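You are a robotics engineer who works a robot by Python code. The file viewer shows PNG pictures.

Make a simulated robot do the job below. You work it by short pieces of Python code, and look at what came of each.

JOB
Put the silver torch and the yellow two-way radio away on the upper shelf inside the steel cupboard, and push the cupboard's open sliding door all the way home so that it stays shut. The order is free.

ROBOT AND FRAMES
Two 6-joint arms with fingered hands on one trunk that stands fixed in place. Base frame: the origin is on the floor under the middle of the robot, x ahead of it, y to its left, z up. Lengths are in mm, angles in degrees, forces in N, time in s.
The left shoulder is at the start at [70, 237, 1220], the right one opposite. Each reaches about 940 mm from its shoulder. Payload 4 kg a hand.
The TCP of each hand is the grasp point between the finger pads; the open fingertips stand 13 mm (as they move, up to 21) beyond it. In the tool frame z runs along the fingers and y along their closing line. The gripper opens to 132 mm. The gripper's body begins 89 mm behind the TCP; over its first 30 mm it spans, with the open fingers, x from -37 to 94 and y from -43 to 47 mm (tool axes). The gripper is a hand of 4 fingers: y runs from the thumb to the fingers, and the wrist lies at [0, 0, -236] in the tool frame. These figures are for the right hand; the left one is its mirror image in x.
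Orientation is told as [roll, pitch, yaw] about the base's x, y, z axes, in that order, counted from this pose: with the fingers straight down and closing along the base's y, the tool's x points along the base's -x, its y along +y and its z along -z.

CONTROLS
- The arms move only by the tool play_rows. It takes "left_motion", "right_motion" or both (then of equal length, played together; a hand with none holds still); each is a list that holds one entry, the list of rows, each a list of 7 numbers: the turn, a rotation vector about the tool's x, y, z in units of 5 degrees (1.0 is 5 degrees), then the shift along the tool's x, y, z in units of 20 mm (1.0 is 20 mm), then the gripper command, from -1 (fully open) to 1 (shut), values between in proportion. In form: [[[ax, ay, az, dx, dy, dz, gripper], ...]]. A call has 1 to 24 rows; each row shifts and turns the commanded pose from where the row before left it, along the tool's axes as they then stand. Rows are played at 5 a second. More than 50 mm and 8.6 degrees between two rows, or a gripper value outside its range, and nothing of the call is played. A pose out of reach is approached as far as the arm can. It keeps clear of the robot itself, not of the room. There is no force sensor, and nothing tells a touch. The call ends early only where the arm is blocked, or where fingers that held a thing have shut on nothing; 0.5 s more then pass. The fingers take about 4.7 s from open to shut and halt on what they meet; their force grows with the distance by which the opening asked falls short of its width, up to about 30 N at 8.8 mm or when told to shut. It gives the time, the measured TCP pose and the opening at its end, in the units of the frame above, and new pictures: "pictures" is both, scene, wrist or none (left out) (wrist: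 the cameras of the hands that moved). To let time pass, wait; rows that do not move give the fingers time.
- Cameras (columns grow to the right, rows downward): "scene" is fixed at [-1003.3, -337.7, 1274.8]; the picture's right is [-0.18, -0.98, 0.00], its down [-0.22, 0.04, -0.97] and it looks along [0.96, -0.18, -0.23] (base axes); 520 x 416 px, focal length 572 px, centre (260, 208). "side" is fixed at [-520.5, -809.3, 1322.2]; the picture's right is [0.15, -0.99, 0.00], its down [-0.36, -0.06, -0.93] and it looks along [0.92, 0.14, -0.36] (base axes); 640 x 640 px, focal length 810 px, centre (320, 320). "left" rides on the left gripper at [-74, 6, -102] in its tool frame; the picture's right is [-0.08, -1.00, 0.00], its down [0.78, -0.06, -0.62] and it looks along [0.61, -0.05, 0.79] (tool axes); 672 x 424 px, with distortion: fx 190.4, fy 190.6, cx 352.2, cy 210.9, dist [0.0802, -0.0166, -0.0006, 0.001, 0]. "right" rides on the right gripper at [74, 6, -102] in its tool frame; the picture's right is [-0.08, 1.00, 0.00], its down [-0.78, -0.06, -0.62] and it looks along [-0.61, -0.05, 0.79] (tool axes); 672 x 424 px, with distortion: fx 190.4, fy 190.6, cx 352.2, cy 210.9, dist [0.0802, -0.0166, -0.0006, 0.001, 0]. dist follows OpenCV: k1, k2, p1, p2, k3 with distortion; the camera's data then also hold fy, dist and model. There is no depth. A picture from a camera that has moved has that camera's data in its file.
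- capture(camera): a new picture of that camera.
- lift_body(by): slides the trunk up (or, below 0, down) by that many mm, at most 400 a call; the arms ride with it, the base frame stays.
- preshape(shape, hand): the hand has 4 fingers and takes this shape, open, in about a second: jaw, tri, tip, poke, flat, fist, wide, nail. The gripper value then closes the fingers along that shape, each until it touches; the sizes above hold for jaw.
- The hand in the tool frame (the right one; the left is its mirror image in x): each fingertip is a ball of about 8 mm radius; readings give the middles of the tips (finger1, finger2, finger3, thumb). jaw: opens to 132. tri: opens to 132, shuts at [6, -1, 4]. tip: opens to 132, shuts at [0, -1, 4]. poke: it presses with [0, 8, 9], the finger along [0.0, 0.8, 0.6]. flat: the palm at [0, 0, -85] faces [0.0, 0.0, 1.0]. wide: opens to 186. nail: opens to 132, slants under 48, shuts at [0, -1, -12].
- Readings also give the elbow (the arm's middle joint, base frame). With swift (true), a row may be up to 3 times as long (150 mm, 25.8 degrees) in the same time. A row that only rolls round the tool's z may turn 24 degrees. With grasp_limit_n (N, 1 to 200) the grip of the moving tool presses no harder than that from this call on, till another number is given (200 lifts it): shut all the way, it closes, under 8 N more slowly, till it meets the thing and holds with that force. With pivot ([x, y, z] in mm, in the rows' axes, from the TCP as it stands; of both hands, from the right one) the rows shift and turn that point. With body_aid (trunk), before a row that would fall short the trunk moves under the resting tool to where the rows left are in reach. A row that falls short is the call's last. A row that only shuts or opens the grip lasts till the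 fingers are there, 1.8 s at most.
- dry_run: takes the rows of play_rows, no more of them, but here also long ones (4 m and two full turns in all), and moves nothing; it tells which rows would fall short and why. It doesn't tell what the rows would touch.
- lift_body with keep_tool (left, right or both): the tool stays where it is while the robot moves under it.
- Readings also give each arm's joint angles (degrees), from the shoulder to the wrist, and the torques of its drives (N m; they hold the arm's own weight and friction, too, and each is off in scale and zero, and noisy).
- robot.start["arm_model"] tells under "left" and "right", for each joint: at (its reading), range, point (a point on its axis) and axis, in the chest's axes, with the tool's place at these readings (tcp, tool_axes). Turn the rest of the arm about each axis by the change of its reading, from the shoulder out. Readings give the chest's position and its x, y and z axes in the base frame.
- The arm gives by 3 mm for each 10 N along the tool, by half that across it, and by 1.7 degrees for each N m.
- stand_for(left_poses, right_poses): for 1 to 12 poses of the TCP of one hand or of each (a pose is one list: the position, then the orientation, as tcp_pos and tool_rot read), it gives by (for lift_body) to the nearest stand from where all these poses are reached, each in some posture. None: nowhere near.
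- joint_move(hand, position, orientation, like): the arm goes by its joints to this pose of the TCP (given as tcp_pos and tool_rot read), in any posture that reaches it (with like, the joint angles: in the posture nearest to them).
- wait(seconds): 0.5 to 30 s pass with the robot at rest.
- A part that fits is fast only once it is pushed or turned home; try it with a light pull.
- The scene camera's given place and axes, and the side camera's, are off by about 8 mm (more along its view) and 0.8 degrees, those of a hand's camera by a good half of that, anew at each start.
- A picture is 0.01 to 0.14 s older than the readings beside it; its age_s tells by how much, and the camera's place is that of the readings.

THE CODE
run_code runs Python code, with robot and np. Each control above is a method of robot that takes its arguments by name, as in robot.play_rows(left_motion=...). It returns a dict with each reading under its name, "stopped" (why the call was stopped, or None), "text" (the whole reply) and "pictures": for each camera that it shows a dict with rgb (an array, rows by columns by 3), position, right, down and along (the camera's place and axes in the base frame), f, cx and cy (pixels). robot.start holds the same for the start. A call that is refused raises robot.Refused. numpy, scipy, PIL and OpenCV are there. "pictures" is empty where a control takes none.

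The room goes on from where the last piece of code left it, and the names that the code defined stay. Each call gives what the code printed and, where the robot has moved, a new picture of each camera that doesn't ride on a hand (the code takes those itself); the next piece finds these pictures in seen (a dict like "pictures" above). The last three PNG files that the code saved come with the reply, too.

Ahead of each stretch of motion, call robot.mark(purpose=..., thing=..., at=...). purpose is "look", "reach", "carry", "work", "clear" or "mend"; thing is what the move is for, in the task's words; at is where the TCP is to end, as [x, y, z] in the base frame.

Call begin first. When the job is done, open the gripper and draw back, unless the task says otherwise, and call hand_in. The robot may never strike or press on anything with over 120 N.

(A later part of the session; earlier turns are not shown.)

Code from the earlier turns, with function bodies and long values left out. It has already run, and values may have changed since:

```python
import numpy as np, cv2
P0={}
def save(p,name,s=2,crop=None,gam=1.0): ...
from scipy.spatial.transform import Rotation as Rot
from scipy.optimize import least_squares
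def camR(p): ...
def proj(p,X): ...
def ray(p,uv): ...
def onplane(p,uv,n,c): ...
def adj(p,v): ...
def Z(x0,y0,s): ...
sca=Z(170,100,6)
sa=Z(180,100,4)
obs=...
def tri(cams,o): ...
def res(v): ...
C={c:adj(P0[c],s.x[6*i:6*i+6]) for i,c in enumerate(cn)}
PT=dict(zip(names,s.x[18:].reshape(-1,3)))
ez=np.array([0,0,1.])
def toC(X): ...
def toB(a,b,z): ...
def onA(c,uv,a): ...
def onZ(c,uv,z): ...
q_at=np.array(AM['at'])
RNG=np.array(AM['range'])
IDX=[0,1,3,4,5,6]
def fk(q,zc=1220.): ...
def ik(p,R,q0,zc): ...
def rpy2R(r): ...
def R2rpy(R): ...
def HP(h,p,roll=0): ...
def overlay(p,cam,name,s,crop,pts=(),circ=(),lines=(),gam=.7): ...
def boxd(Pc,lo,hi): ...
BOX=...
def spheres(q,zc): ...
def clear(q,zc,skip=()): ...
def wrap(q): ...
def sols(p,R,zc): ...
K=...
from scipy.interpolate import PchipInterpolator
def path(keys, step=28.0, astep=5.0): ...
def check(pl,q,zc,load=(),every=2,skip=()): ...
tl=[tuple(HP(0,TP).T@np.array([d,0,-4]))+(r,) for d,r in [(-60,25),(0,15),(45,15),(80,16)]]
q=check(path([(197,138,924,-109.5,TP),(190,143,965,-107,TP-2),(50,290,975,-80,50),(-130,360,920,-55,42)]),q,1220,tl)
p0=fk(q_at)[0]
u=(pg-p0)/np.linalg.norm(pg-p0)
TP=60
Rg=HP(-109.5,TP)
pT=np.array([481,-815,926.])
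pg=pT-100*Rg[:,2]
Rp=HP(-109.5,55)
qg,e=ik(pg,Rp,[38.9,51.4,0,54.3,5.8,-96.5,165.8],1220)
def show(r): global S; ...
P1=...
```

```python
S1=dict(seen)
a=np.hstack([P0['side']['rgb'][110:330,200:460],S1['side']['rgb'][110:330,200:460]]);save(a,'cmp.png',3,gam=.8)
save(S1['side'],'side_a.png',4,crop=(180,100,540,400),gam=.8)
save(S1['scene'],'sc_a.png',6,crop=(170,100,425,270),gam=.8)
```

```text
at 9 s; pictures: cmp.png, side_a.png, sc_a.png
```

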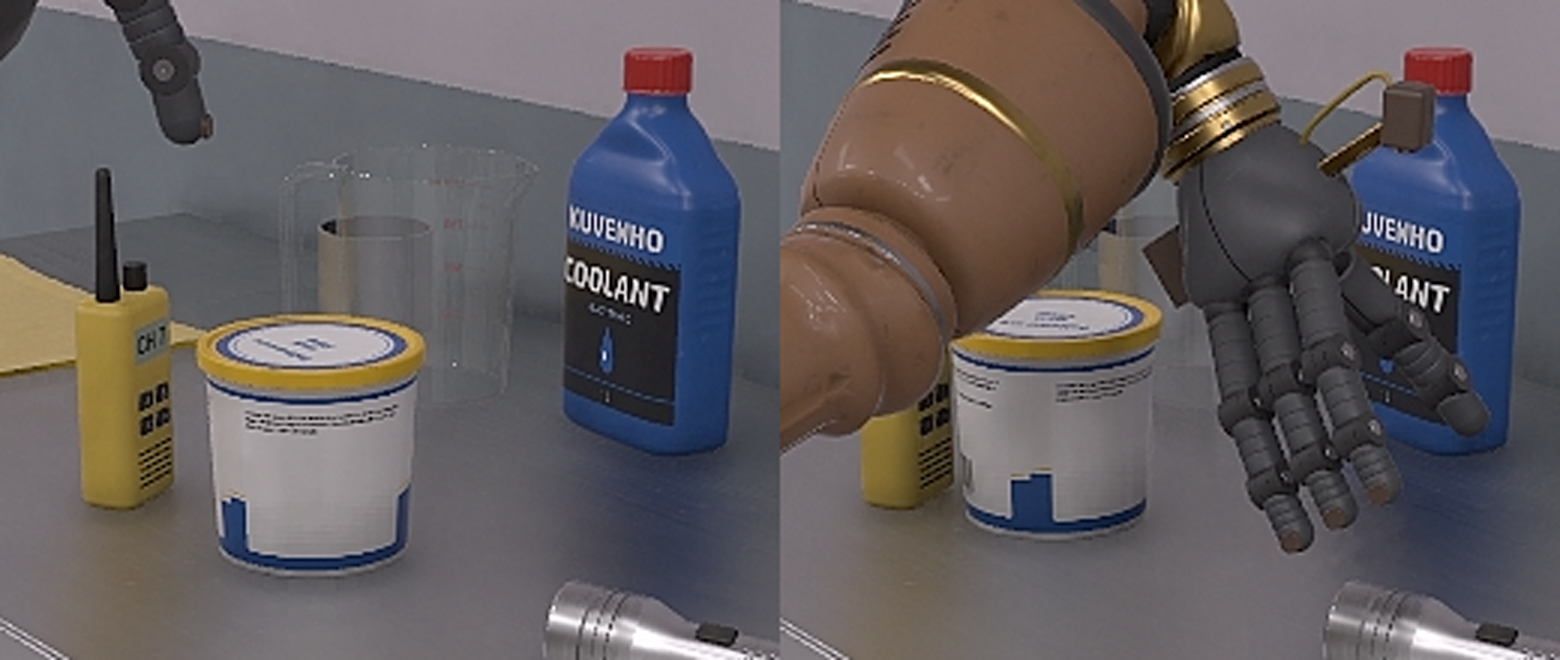

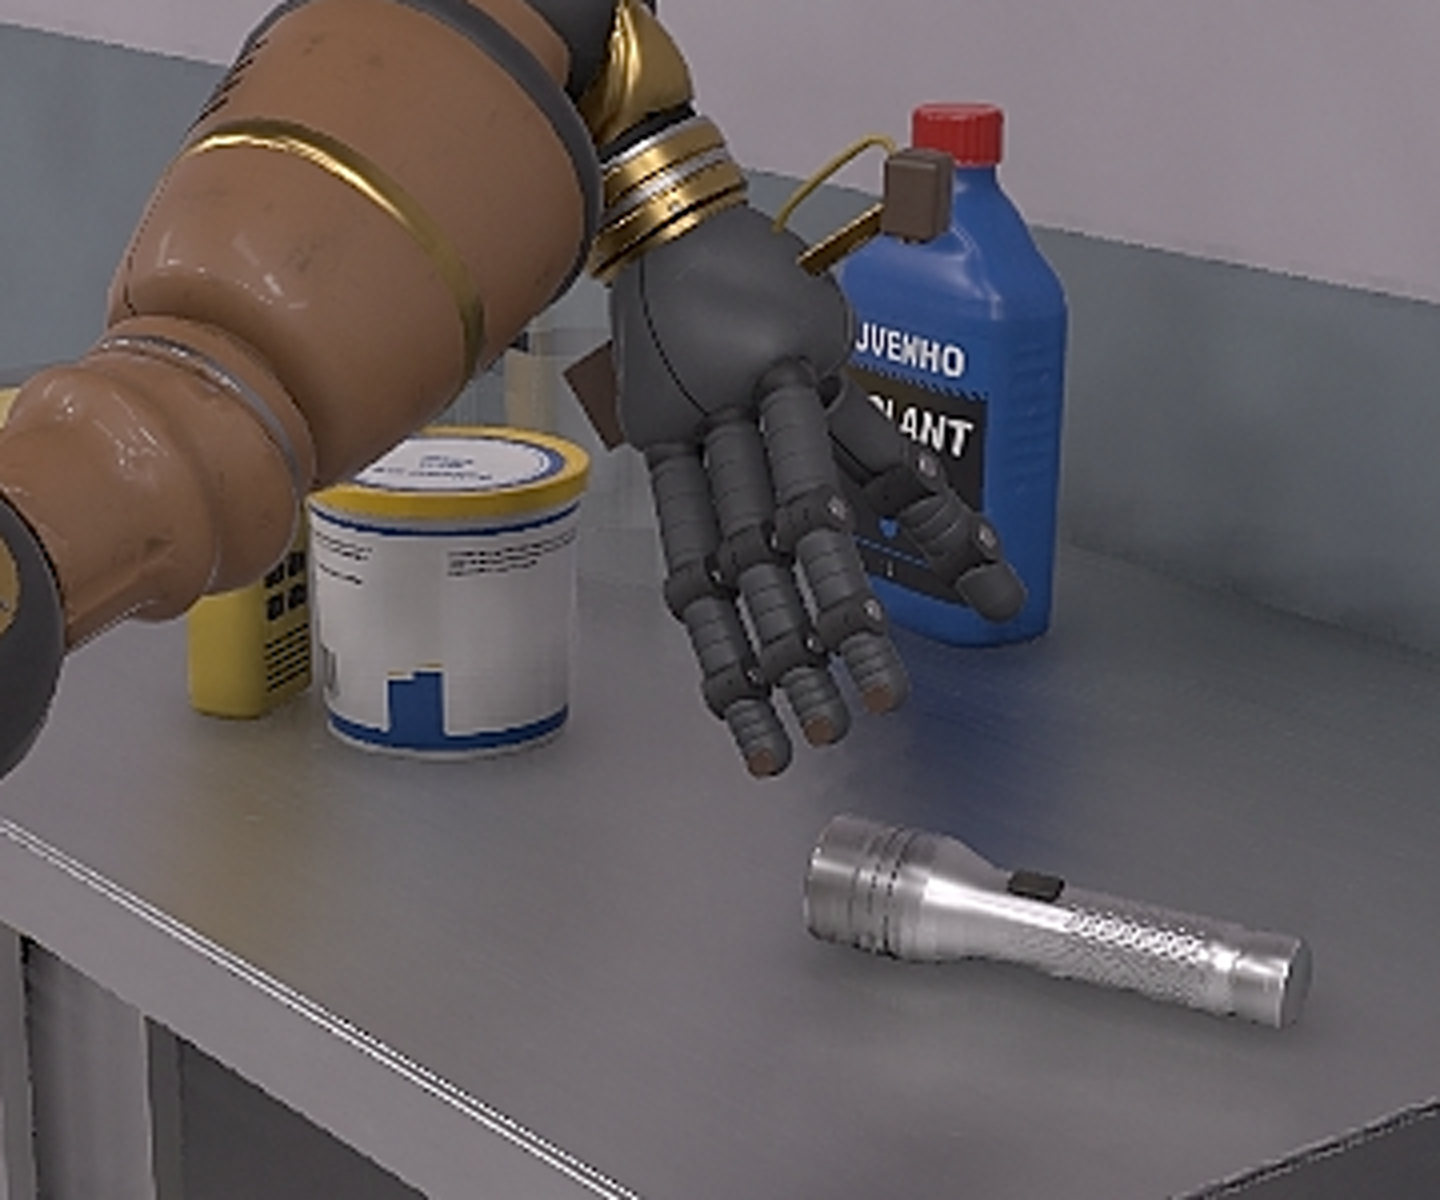

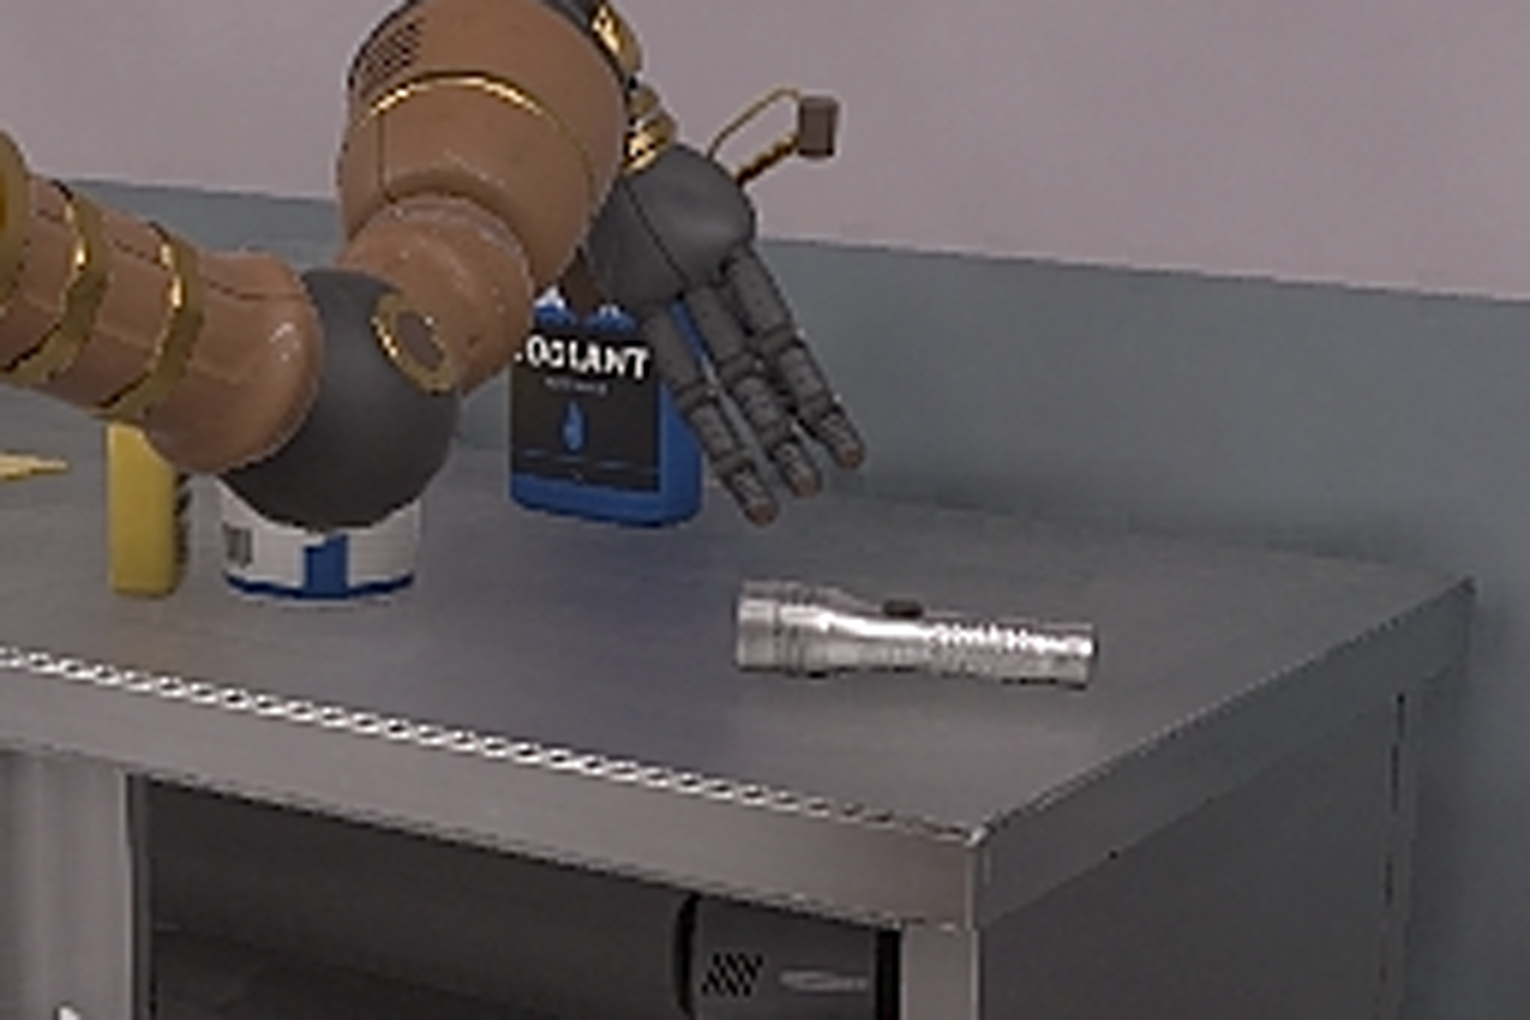

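```python
h2=Z(0,0,2)
def pose(r): return np.array(r['right_tcp_pos']),rpy2R(r['right_tool_rot'])
def adjh(p,v):
    M=camR(p);return adj(p,np.r_[M@v[:3],M@v[3:]])
HC={'right':P0['right'],'r1':P1}
obs['button']['r1']=h2(711,313);obs['cFR']['r1']=h2(1148,217)
p1,R1=pose(S);ft=[p1+R1@np.array(f) for f in S['right_fingertips']]
known=[(ft[0],dict(side=sa(880,684),scene=sca(845,451),r1=h2(981,314))),(ft[1],dict(side=sa(819,715),scene=sca(801,479),r1=h2(951,379))),(ft[2],dict(side=sa(763,748),scene=sca(757,507),r1=h2(930,432))),(ft[3],dict(side=sa(999,594),r1=h2(507,406)))]
def bundle():
    global C,PT,HV
    names=list(obs);X0=np.array([tri({**P0,**HC},obs[n]) for n in names])
    def cams(v): return {'scene':adj(P0['scene'],v[:6]),'side':adj(P0['side'],v[6:12]),**{k:adjh(p,v[12:18]) for k,p in HC.items()}}
    def res(v):
        cs=cams(v);X=v[18:].reshape(-1,3);r=[]
        for n,x in zip(names,X):
            for c,uv in obs[n].items(): r+=list((proj(cs[c],x)[0]-uv)/0.6)
        for x,o in known:
            for c,uv in o.items(): r+=list((proj(cs[c],x)[0]-uv)/(1.5 if c in HC else .8))
        for i,s in enumerate([1,1,.6]): r+=list(v[6*i:6*i+3]/(6*s))+list(v[6*i+3:6*i+6]/(.5*s))
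        r+=list((X[names.index('thumb')]-[388.3,-604.3,1169.2])/1.5);zt=X[0,2]
        r+=[(X[1,2]-zt)/1,(X[8,2]-zt-2)/2,(X[9,2]-zt-2)/2,(X[10,2]-zt-2)/2,(X[names.index('foot'),2]-10)/6]
        return np.array(r)
    s=least_squares(res,np.r_[np.zeros(18),X0.ravel()],loss='soft_l1')
    print(s.cost,s.x[:18].reshape(3,6));C=cams(s.x);HV=s.x[12:18];PT.update(zip(names,s.x[18:].reshape(-1,3)))
bundle()
for n in ['cFR','cBR','button','lid','antbase','hT','hB','bagF']: print(n,PT[n],toC(PT[n]))
ZT=PT['cFR'][2]
for n,l,r_,z in [('tail',(669,165),(721,162),15),('mid',(676,300),(729,298),20),('head',(670,398),(749,395),23),('headend',(672,450),(752,447),25)]:
    A=onplane(C['r1'],h2(*l),ez,ZT+z);B=onplane(C['r1'],h2(*r_),ez,ZT+z);print(n,(A+B)/2,np.linalg.norm(A-B))
t0=onplane(C['side'],sa(498,810),ez,ZT);t1=onplane(C['side'],sa(447.5,758),ez,ZT);print('tub shift',t1-t0)
print(onplane(C['side'],sa(496,497),ez,PT['lid'][2]),onplane(C['side'],sa(442,461),ez,PT['lid'][2]))
save(P1,'r1z.png',6,crop=(300,60,410,240))
```

```text
19.87282187496693 [[ 1.7 -1.3  5.6 -0.8  0.5 -0.7]
 [12.  -1.6 -4.7  0.1  0.1 -0. ]
 [-6.8  3.8 -0.6  0.3 -0.3 -0.1]]
cFR [ 246.1 -770.8  896.8] [  2.2  -0.2 896.8]
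cBR [  666.9 -1189.5   896.9] [595.8   1.5 896.9]
button [ 485.1 -812.9  934.8] [201.  139.1 934.8]
lid [ 662.2 -604.2 1009.2] [ 178.5  411.9 1009.2]
antbase [ 724.6 -483.8 1013.8] [ 137.5  541.1 1013.8]
hT [ 659.1 -436.6  690.6] [ 57.7 528.1 690.6]
hB [ 659.3 -436.9  570.6] [ 58.1 528.1 570.6]
bagF [ 692.  -618.   556.2] [209.3 423.2 556.2]
tail [ 461.4 -896.3  911.8] 29.180953886882094
mid [ 485.9 -826.   916.8] 30.21361945688393
head [ 503.4 -773.4  919.8] 45.26287451161817
headend [ 513.4 -745.5  921.8] 45.71629471247183
tub shift [56.5 30.1  0. ]
[ 665.1 -604.3 1009.2] [ 717.4 -573.6 1009.2]
at 9 s; pictures: r1z.png
```

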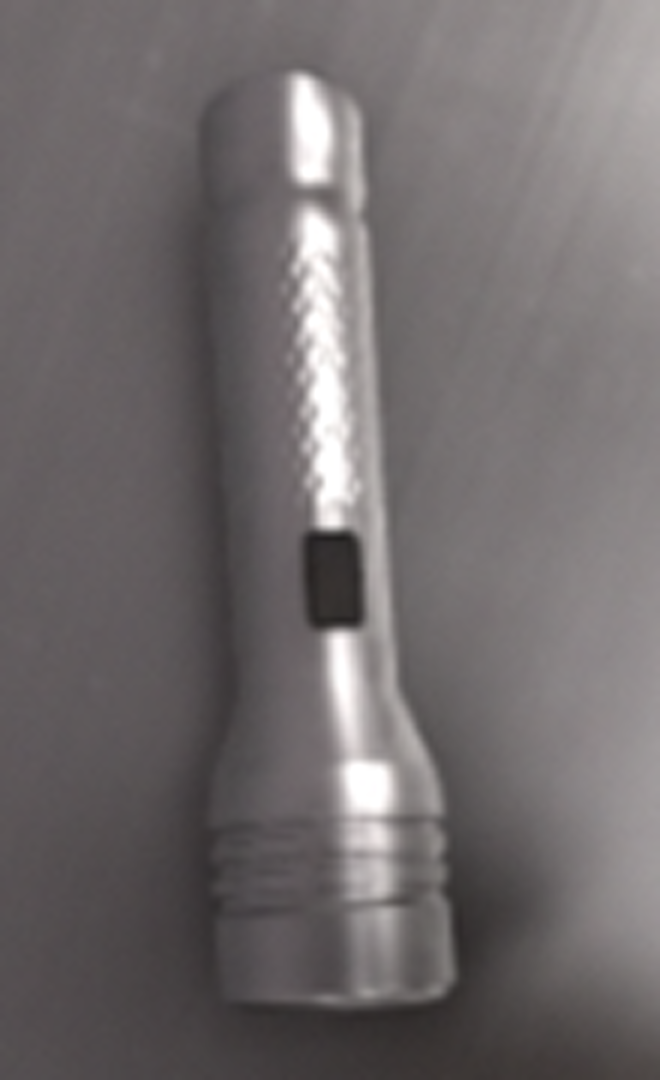

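```python
O=np.r_[PT['cFR'][:2],0]
def G(w): return float(np.clip(1-2*w/132.,-1,1))
def mkrows(pl,g):
    g=np.broadcast_to(g,(len(pl)-1,));rows=[]
    for (p0,Ra),(p1,Rb),gg in zip(pl,pl[1:],g):
        rows.append([float(v) for v in np.r_[np.degrees(Rot.from_matrix(Ra.T@Rb).as_rotvec())/5,Ra.T@(p1-p0)/20,gg]])
    return rows
def curkey():
    p,R=pose(S);z=R[:,2];h=np.degrees(np.arctan2(z[1],z[0]));pt=np.degrees(np.arcsin(-z[2]))
    M=HP(h,pt).T@R;return tuple(toC(p))+(h,pt,np.degrees(np.arctan2(M[1,0],M[0,0])))
def KB(x,y,z,h,p,r=0): return tuple(toC([x,y,z]))+(h,p,r)
def play(pl,g,**kw):
    rows=mkrows(pl,g)
    for i in range(0,len(rows),24):
        r=robot.play_rows(right_motion=[rows[i:i+24]],**kw);show(r)
        if r['stopped']: print(r['text'][:400]);return False
    print('  err',np.array(r['right_tcp_pos'])-pl[-1][0],np.degrees(Rot.from_matrix(pose(r)[1]@pl[-1][1].T).as_rotvec()),'tips',r['right_fingertips'])
    return True
def hcap(name,gam=.8):
    p=robot.capture(camera='right')['pictures']['right'];save(p,name+'.png',2,gam=gam);HC[name]=p;C[name]=adjh(p,HV);return p
pl=path([curkey(),KB(489.5,-814,941,-109,TP)],step=11)
print(len(pl))
play(pl,G(52));hcap('r2');
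```

```text
11
t 12.7 stop None tcp [ 488.2 -815.8  944.3] C [203.  139.4 944.3] rot [-0.3, 30.4, 70.9] w 51.3 q [44.0, 51.6, 0.0, 51.6, 5.8, -97.7, 162.7] chest [-2.7, 0.4, 1219.3] tq [15.51, 15.31, 0.11, 8.01, -0.42, -0.02, 0.06]
  err [-1.3 -1.8  3.3] [-0.5 -0.1  0.1] tips [[23.0, 32.3, 5.1], [0.3, 32.8, 5.3], [-23.0, 32.7, 5.3], [0.6, -34.1, 3.8]]
at 13 s; pictures: scene, side, r2.png
```

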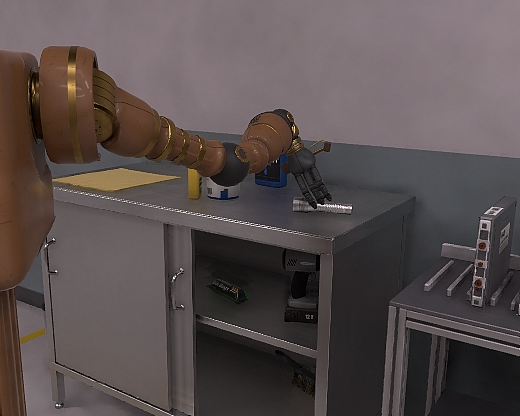

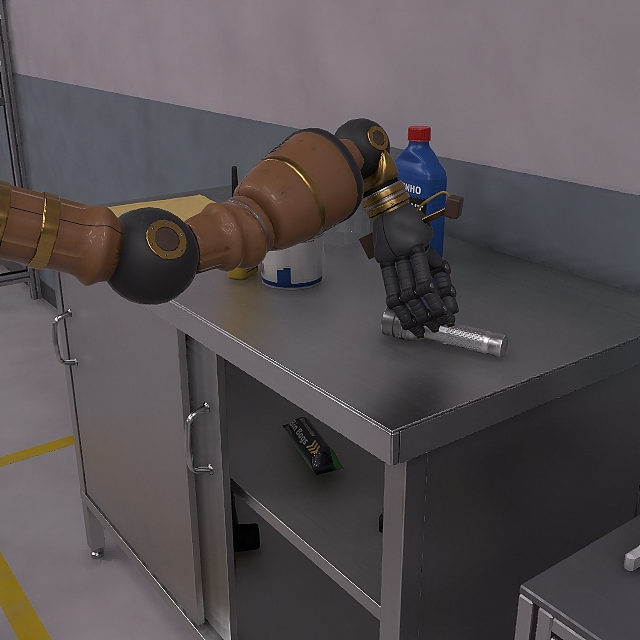

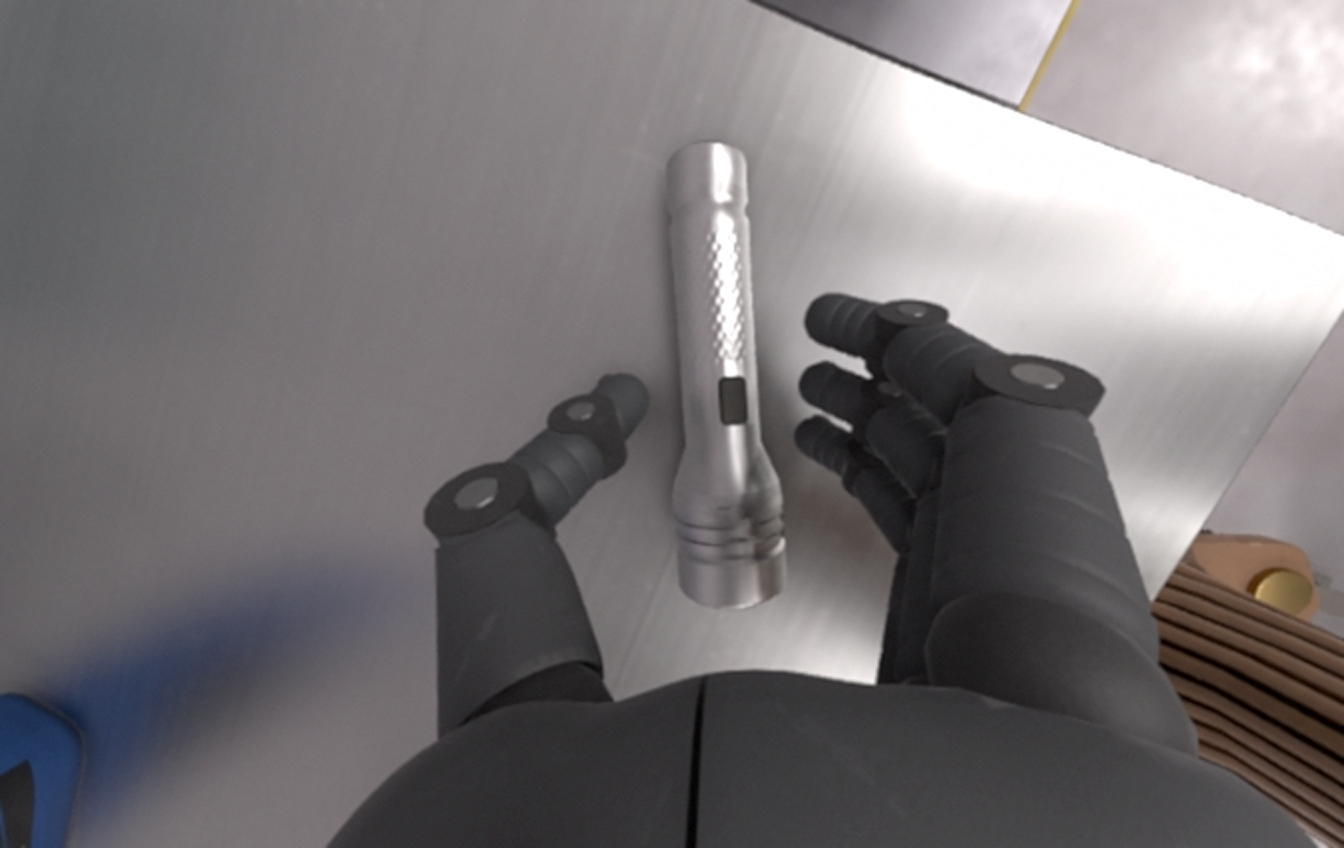

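```python
obs['button']['r2']=h2(733,401)
p1,R1=pose(S);ft=[p1+R1@np.array(f) for f in S['right_fingertips']]
known+=[(ft[0],dict(r2=h2(832,320))),(ft[1],dict(r2=h2(822,385))),(ft[2],dict(r2=h2(814,437))),(ft[3],dict(r2=h2(622,399)))]
bundle()
for n in ['cFR','button','lid','antbase','hT','hB','bagF']: print(n,PT[n],toC(PT[n]))
ZT=PT['cFR'][2]
for n,l,r_,z in [('tail',(668,175),(747,168),15),('mid',(680,350),(756,346),20),('head',(677,535),(785,530),23)]:
    A=onplane(C['r2'],h2(*l),ez,ZT+z);B=onplane(C['r2'],h2(*r_),ez,ZT+z);print(n,(A+B)/2,np.linalg.norm(A-B))
overlay(seen['side'],C['side'],'o.png',7,(340,200,520,370),circ=[(f,8) for f in ft])
```

```text
22.412017610651866 [[ 1.  -0.6  5.8 -0.8  0.5 -0.7]
 [11.3 -2.  -4.1  0.1  0.1 -0. ]
 [-6.2  3.8 -0.1  0.3 -0.4 -0.2]]
cFR [ 246.3 -771.2  896.5] [  0.4  -0.1 896.5]
button [ 485.6 -813.4  934.4] [199.4 139.3 934.4]
lid [ 662.3 -604.  1008.9] [ 176.2  412.3 1008.9]
antbase [ 724.1 -483.7 1013.5] [ 134.8  541.  1013.5]
hT [ 658.4 -436.8  690.1] [ 55.2 527.7 690.1]
hB [ 659.  -437.2  569.9] [ 55.9 527.9 569.9]
bagF [ 691.4 -618.4  555.8] [207.  422.7 555.8]
tail [ 462.5 -896.2  911.5] 30.077827713062216
mid [ 483.7 -834.1  916.5] 30.294258240752526
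head [ 507.7 -762.5  919.5] 44.6402651431859
at 13 s; pictures: o.png
```

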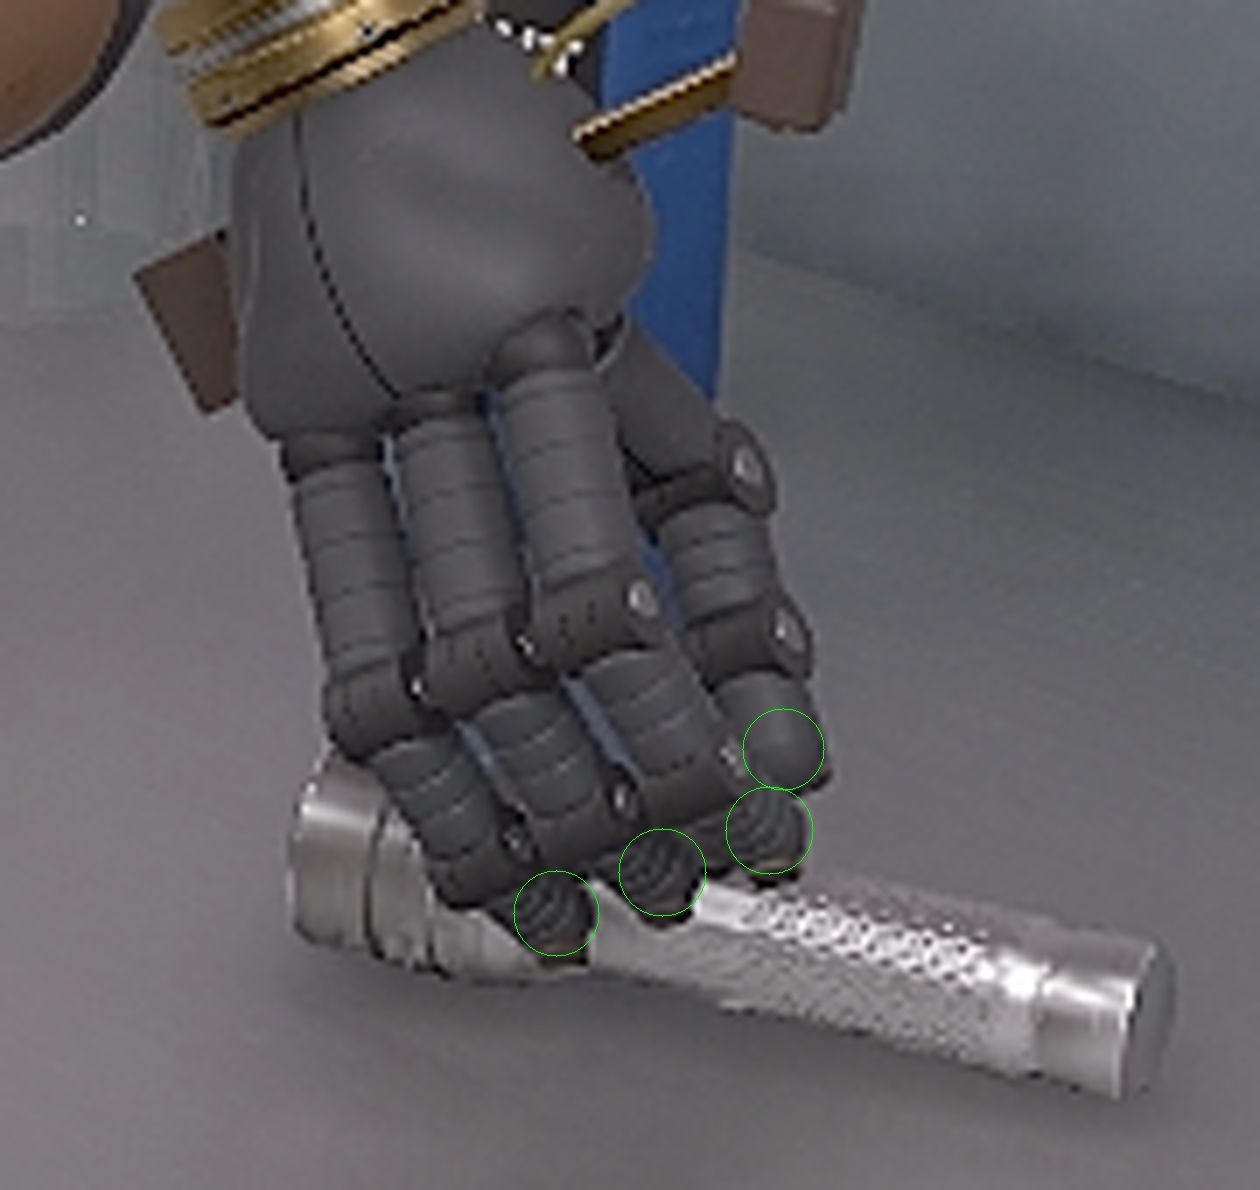

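```python
pl=path([curkey(),KB(488.3,-819.5,921.0,-108.8,64)],step=9,astep=2)
ok=play(pl,G(44))
if ok and abs(S['right_tcp_pos'][2]-921)<2:
    p=pose(S);play([p,p,p],1.0)
hcap('r3');save(robot.capture(camera='side')['pictures']['side'],'o.png',6,(340,200,520,370),.7)
```

```text
t 14.2 stop None tcp [ 489.3 -817.5  923.6] C [204.9 139.  923.6] rot [0.1, 25.4, 71.0] w 44.5 q [46.1, 51.7, 0.0, 45.8, 9.2, -95.2, 161.2] chest [-0.4, 1.0, 1219.3] tq [13.4, 11.11, -0.19, 5.79, 0.41, -0.06, 0.2]
  err [1.  2.  2.6] [ 0.6 -0.1 -0.2] tips [[23.0, 29.9, 5.0], [0.4, 31.1, 5.1], [-23.3, 29.5, 3.4], [-0.1, -30.7, 3.1]]
at 14 s; pictures: scene, side, r3.png, o.png
```

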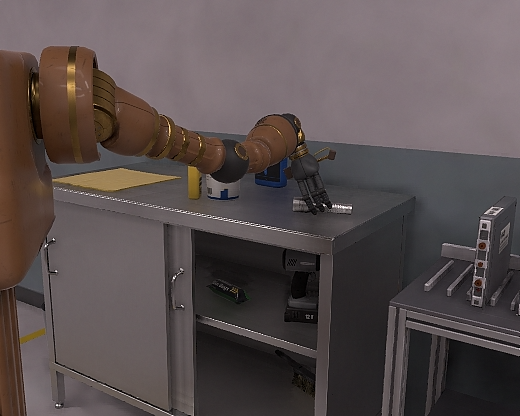

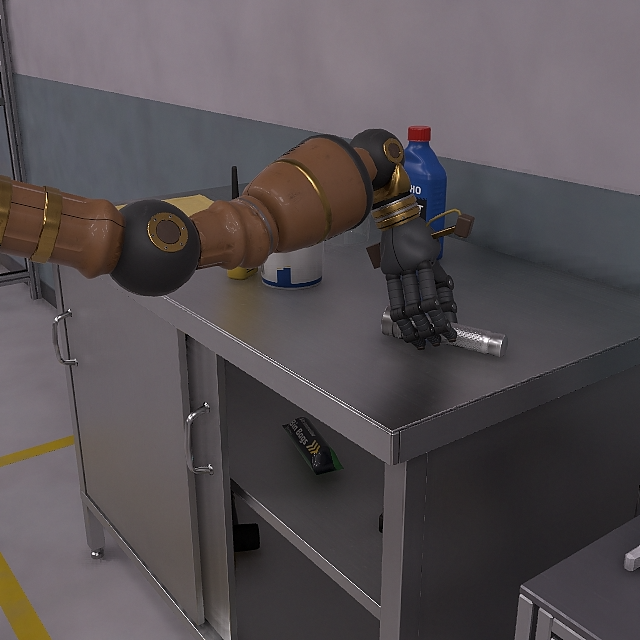

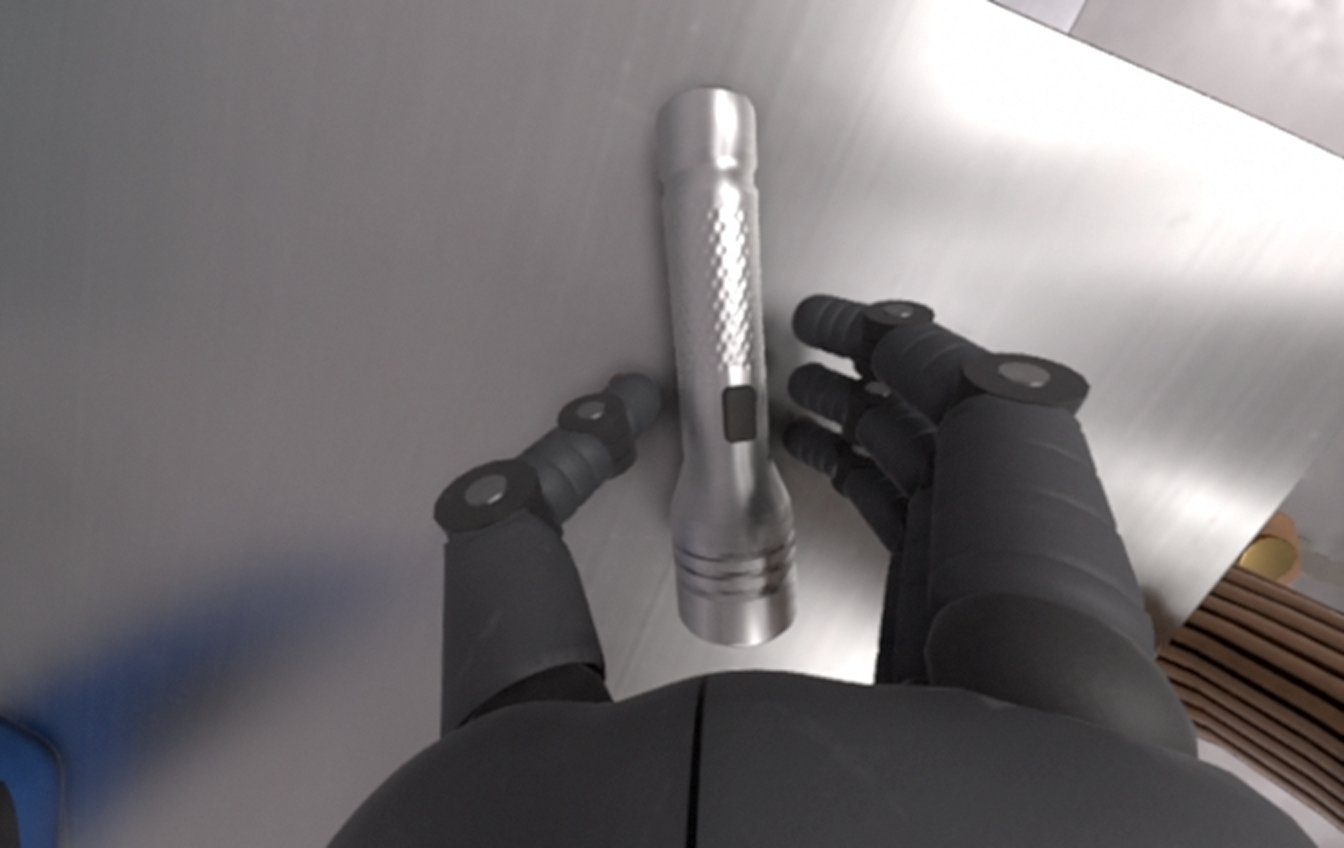

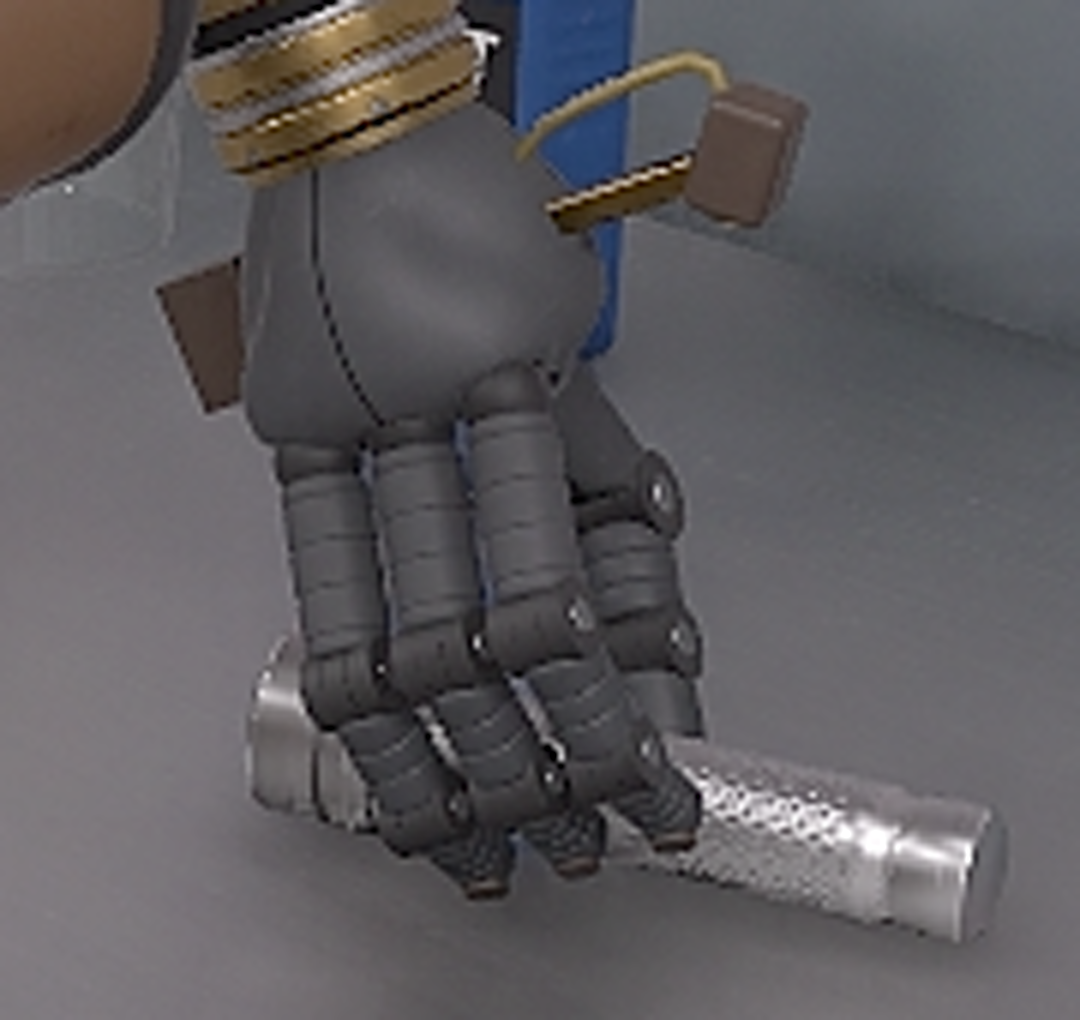

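```python
p=pose(S);play([p,p],1.0)
hcap('r4');save(robot.capture(camera='side')['pictures']['side'],'o.png',6,(340,200,520,370),.7)
BOX['tub']=((134,416,900),(250,532,1014));BOX['radio']=((115,515,900),(185,585,1088))
def spheres(q,zc):
    p,R,pts=fk(q,zc);S_,E,W=pts[1],pts[3],pts[5];f=(W-pts[4]);f/=np.linalg.norm(f)
    L=[('up',S_+(E-S_)*t,52) for t in np.linspace(.2,1,6)]+[('fore',W-f*d,r) for d,r in [(0,42),(50,55),(80,66),(120,66),(160,60),(200,52),(250,45)]]
    L+=[('hand',p+R@np.array(v),r) for v,r in [((0,0,-185),40),((0,0,-135),50),((0,0,-115),47),((-40,0,-115),25)]]+[('cam',p+R@np.array([80,6,-110]),22)]
    L+=[('kn',p+R@np.array(v),13) for v in [(23,62,-38),(-23,62,-38),(0,-66,-40)]]
    return L
print(curkey())
tl=[tuple(HP(0,64).T@np.array([d,0,z]))+(r,) for d,z,r in [(-62,1,24),(0,-4,15),(45,-6,15),(80,-8,15)]]
keysA=[curkey(),(200,143,962,-106,60),(50,255,972,-76,47),(-125,365,925,-52,40)]
q=check(path(keysA),np.array(S['right_joint angles']),1220,tl)
for zc in (930,900):
  q1=check(path([(-125,365,925-1220+zc,-52,40),(30,352,600,-48,47),(150,348,588,-46,56),(198,347,580,-45,60),(200,347,572,-45,61)]),q,zc,tl)
```

```text
t 16.1 stop None tcp [ 488.7 -818.7  923.6] C [205.4 137.7 923.6] rot [-0.1, 25.6, 70.7] w 26.0 q [45.5, 51.8, 0.0, 46.3, 9.4, -95.1, 161.6] chest [-0.3, 1.1, 1219.1] tq [13.74, 12.66, -0.15, 6.52, 0.22, 0.12, 0.01]
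  err [-0.6 -1.2  0. ] [-0.2 -0.1 -0.2] tips [[22.5, 15.2, 5.3], [-0.4, 19.3, 5.0], [-23.6, 17.6, 2.9], [-0.6, -22.9, 1.9]]
(np.float64(205.36202426066396), np.float64(137.74241991894505), np.float64(923.6), np.float64(-109.06856548045825), np.float64(64.39981786149252), np.float64(0.20871507149227914))
0 [205. 138. 924.] [ 46.  52.  46.   9. -95. 161.] 0 [(35, 'top', 'kn'), (87, 'rail', 'kn')] [(0, 'top'), (53, 'wall')]
2 [203. 140. 951.] [ 44.  53.  52.   9. -98. 161.] 0 [(60, 'top', 'kn'), (109, 'rail', 'kn')] [(25, 'top'), (81, 'wall')]
4 [181. 159. 967.] [  33.   56.   69.   13. -102.  163.] 0 [(72, 'top', 'kn'), (114, 'rail', 'kn')] [(35, 'top'), (92, 'rail')]
6 [139. 190. 970.] [  19.   61.   88.   22. -104.  169.] 0 [(73, 'top', 'kn'), (113, 'rail', 'kn')] [(35, 'top'), (75, 'rail')]
8 [ 96. 223. 972.] [   8.   67.  102.   28. -103.  176.] 0 [(73, 'top', 'kn'), (113, 'rail', 'kn')] [(33, 'top'), (73, 'rail')]
10 [ 52. 254. 972.] [  -1.   73.  114.   31. -101.  183.] 0 [(73, 'top', 'kn'), (103, 'tub', 'kn')] [(31, 'top'), (75, 'rail')]
12 [  7. 284. 968.] [  -6.   74.  125.   28. -102.  186.] 0 [(83, 'top', 'kn'), (125, 'rail', 'kn')] [(43, 'top'), (91, 'rail')]
14 [-38. 312. 957.] [  -7.   63.  133.   17. -107.  179.] 0 [(82, 'top', 'kn'), (132, 'rail', 'kn')] [(49, 'top'), (95, 'rail')]
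16 [-82. 340. 942.] [  -9.   46.  139.   -1. -109.  163.] 0 [(106, 'top', 'kn'), (154, 'rail', 'kn')] [(51, 'top'), (97, 'rail')]
18 [-117.  360.  928.] [ -11.   30.  143.  -15. -106.  148.] 0 [(136, 'top', 'kn'), (180, 'rail', 'kn')] [(52, 'top'), (102, 'rail')]
19 [-125.  365.  925.] [ -12.   26.  144.  -19. -104.  145.] 0 [(143, 'top', 'kn'), (186, 'rail', 'kn')] [(55, 'top'), (105, 'rail')]
0 [-125.  365.  635.] [ -12.   26.  144.  -19. -104.  145.] 0 [(162, 'top', 'cam'), (171, 'handle', 'kn')] [(154, 'door'), (162, 'shelf')]
2 [-100.  362.  628.] [ -12.   35.  140.  -10. -103.  153.] 0 [(143, 'top', 'cam'), (152, 'handle', 'kn')] [(138, 'shelf'), (141, 'door')]
4 [-51. 358. 615.] [-10.  48. 132.   3. -96. 161.] 0 [(114, 'top', 'cam'), (119, 'handle', 'kn')] [(93, 'shelf'), (125, 'door')]
6 [  0. 354. 605.] [ -7.  54. 123.  12. -89. 161.] 0 [(91, 'door', 'kn'), (95, 'rail', 'cam')] [(60, 'shelf'), (123, 'door')]
8 [ 52. 351. 597.] [ -1.  54. 113.  18. -84. 154.] 0 [(62, 'door', 'kn'), (86, 'shelf', 'kn')] [(41, 'shelf'), (80, 'bag')]
10 [105. 349. 593.] [  8.  51. 100.  22. -82. 143.] 0 [(47, 'top', 'fore'), (53, 'rail', 'fore')] [(26, 'shelf'), (47, 'bag')]
12 [157. 348. 587.] [ 19.  47.  85.  24. -81. 131.] 0 [(19, 'rail', 'fore'), (31, 'drill', 'kn')] [(8, 'shelf'), (43, 'bag')]
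14 [197. 347. 580.] [ 30.  44.  71.  23. -79. 121.] 0 [(-6, 'drill', 'kn'), (17, 'rail', 'fore')] [(5, 'shelf'), (43, 'bag')]
15 [200. 347. 572.] [ 31.  43.  68.  23. -79. 120.] 0 [(-6, 'drill', 'kn'), (14, 'bag', 'kn')] [(-2, 'shelf'), (43, 'bag')]
0 [-125.  365.  605.] [ -12.   26.  144.  -19. -104.  145.] 0 [(171, 'handle', 'kn'), (178, 'top', 'cam')] [(145, 'shelf'), (154, 'door')]
2 [-97. 362. 605.] [ -11.   38.  140.   -7. -104.  154.] 0 [(149, 'handle', 'kn'), (155, 'top', 'cam')] [(120, 'shelf'), (139, 'door')]
4 [-42. 357. 603.] [ -9.  53. 132.   9. -97. 164.] 0 [(114, 'handle', 'kn'), (119, 'top', 'cam')] [(78, 'shelf'), (124, 'door')]
6 [ 13. 353. 601.] [ -5.  59. 123.  19. -90. 162.] 0 [(82, 'door', 'kn'), (93, 'handle', 'kn')] [(53, 'shelf'), (112, 'drill')]
8 [ 69. 350. 597.] [  3.  57. 111.  24. -86. 152.] 0 [(58, 'door', 'kn'), (76, 'top', 'fore')] [(34, 'shelf'), (67, 'bag')]
10 [125. 349. 591.] [ 14.  52.  97.  26. -85. 139.] 0 [(35, 'rail', 'fore'), (37, 'top', 'fore')] [(17, 'shelf'), (43, 'bag')]
12 [179. 347. 585.] [ 26.  47.  80.  25. -83. 126.] 0 [(9, 'drill', 'kn'), (18, 'rail', 'fore')] [(8, 'shelf'), (43, 'bag')]
14 [200. 347. 572.] [ 32.  44.  71.  24. -82. 120.] 0 [(-6, 'drill', 'kn'), (14, 'bag', 'kn')] [(-2, 'shelf'), (43, 'bag')]
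at 16 s; pictures: scene, side, r4.png, o.png
```

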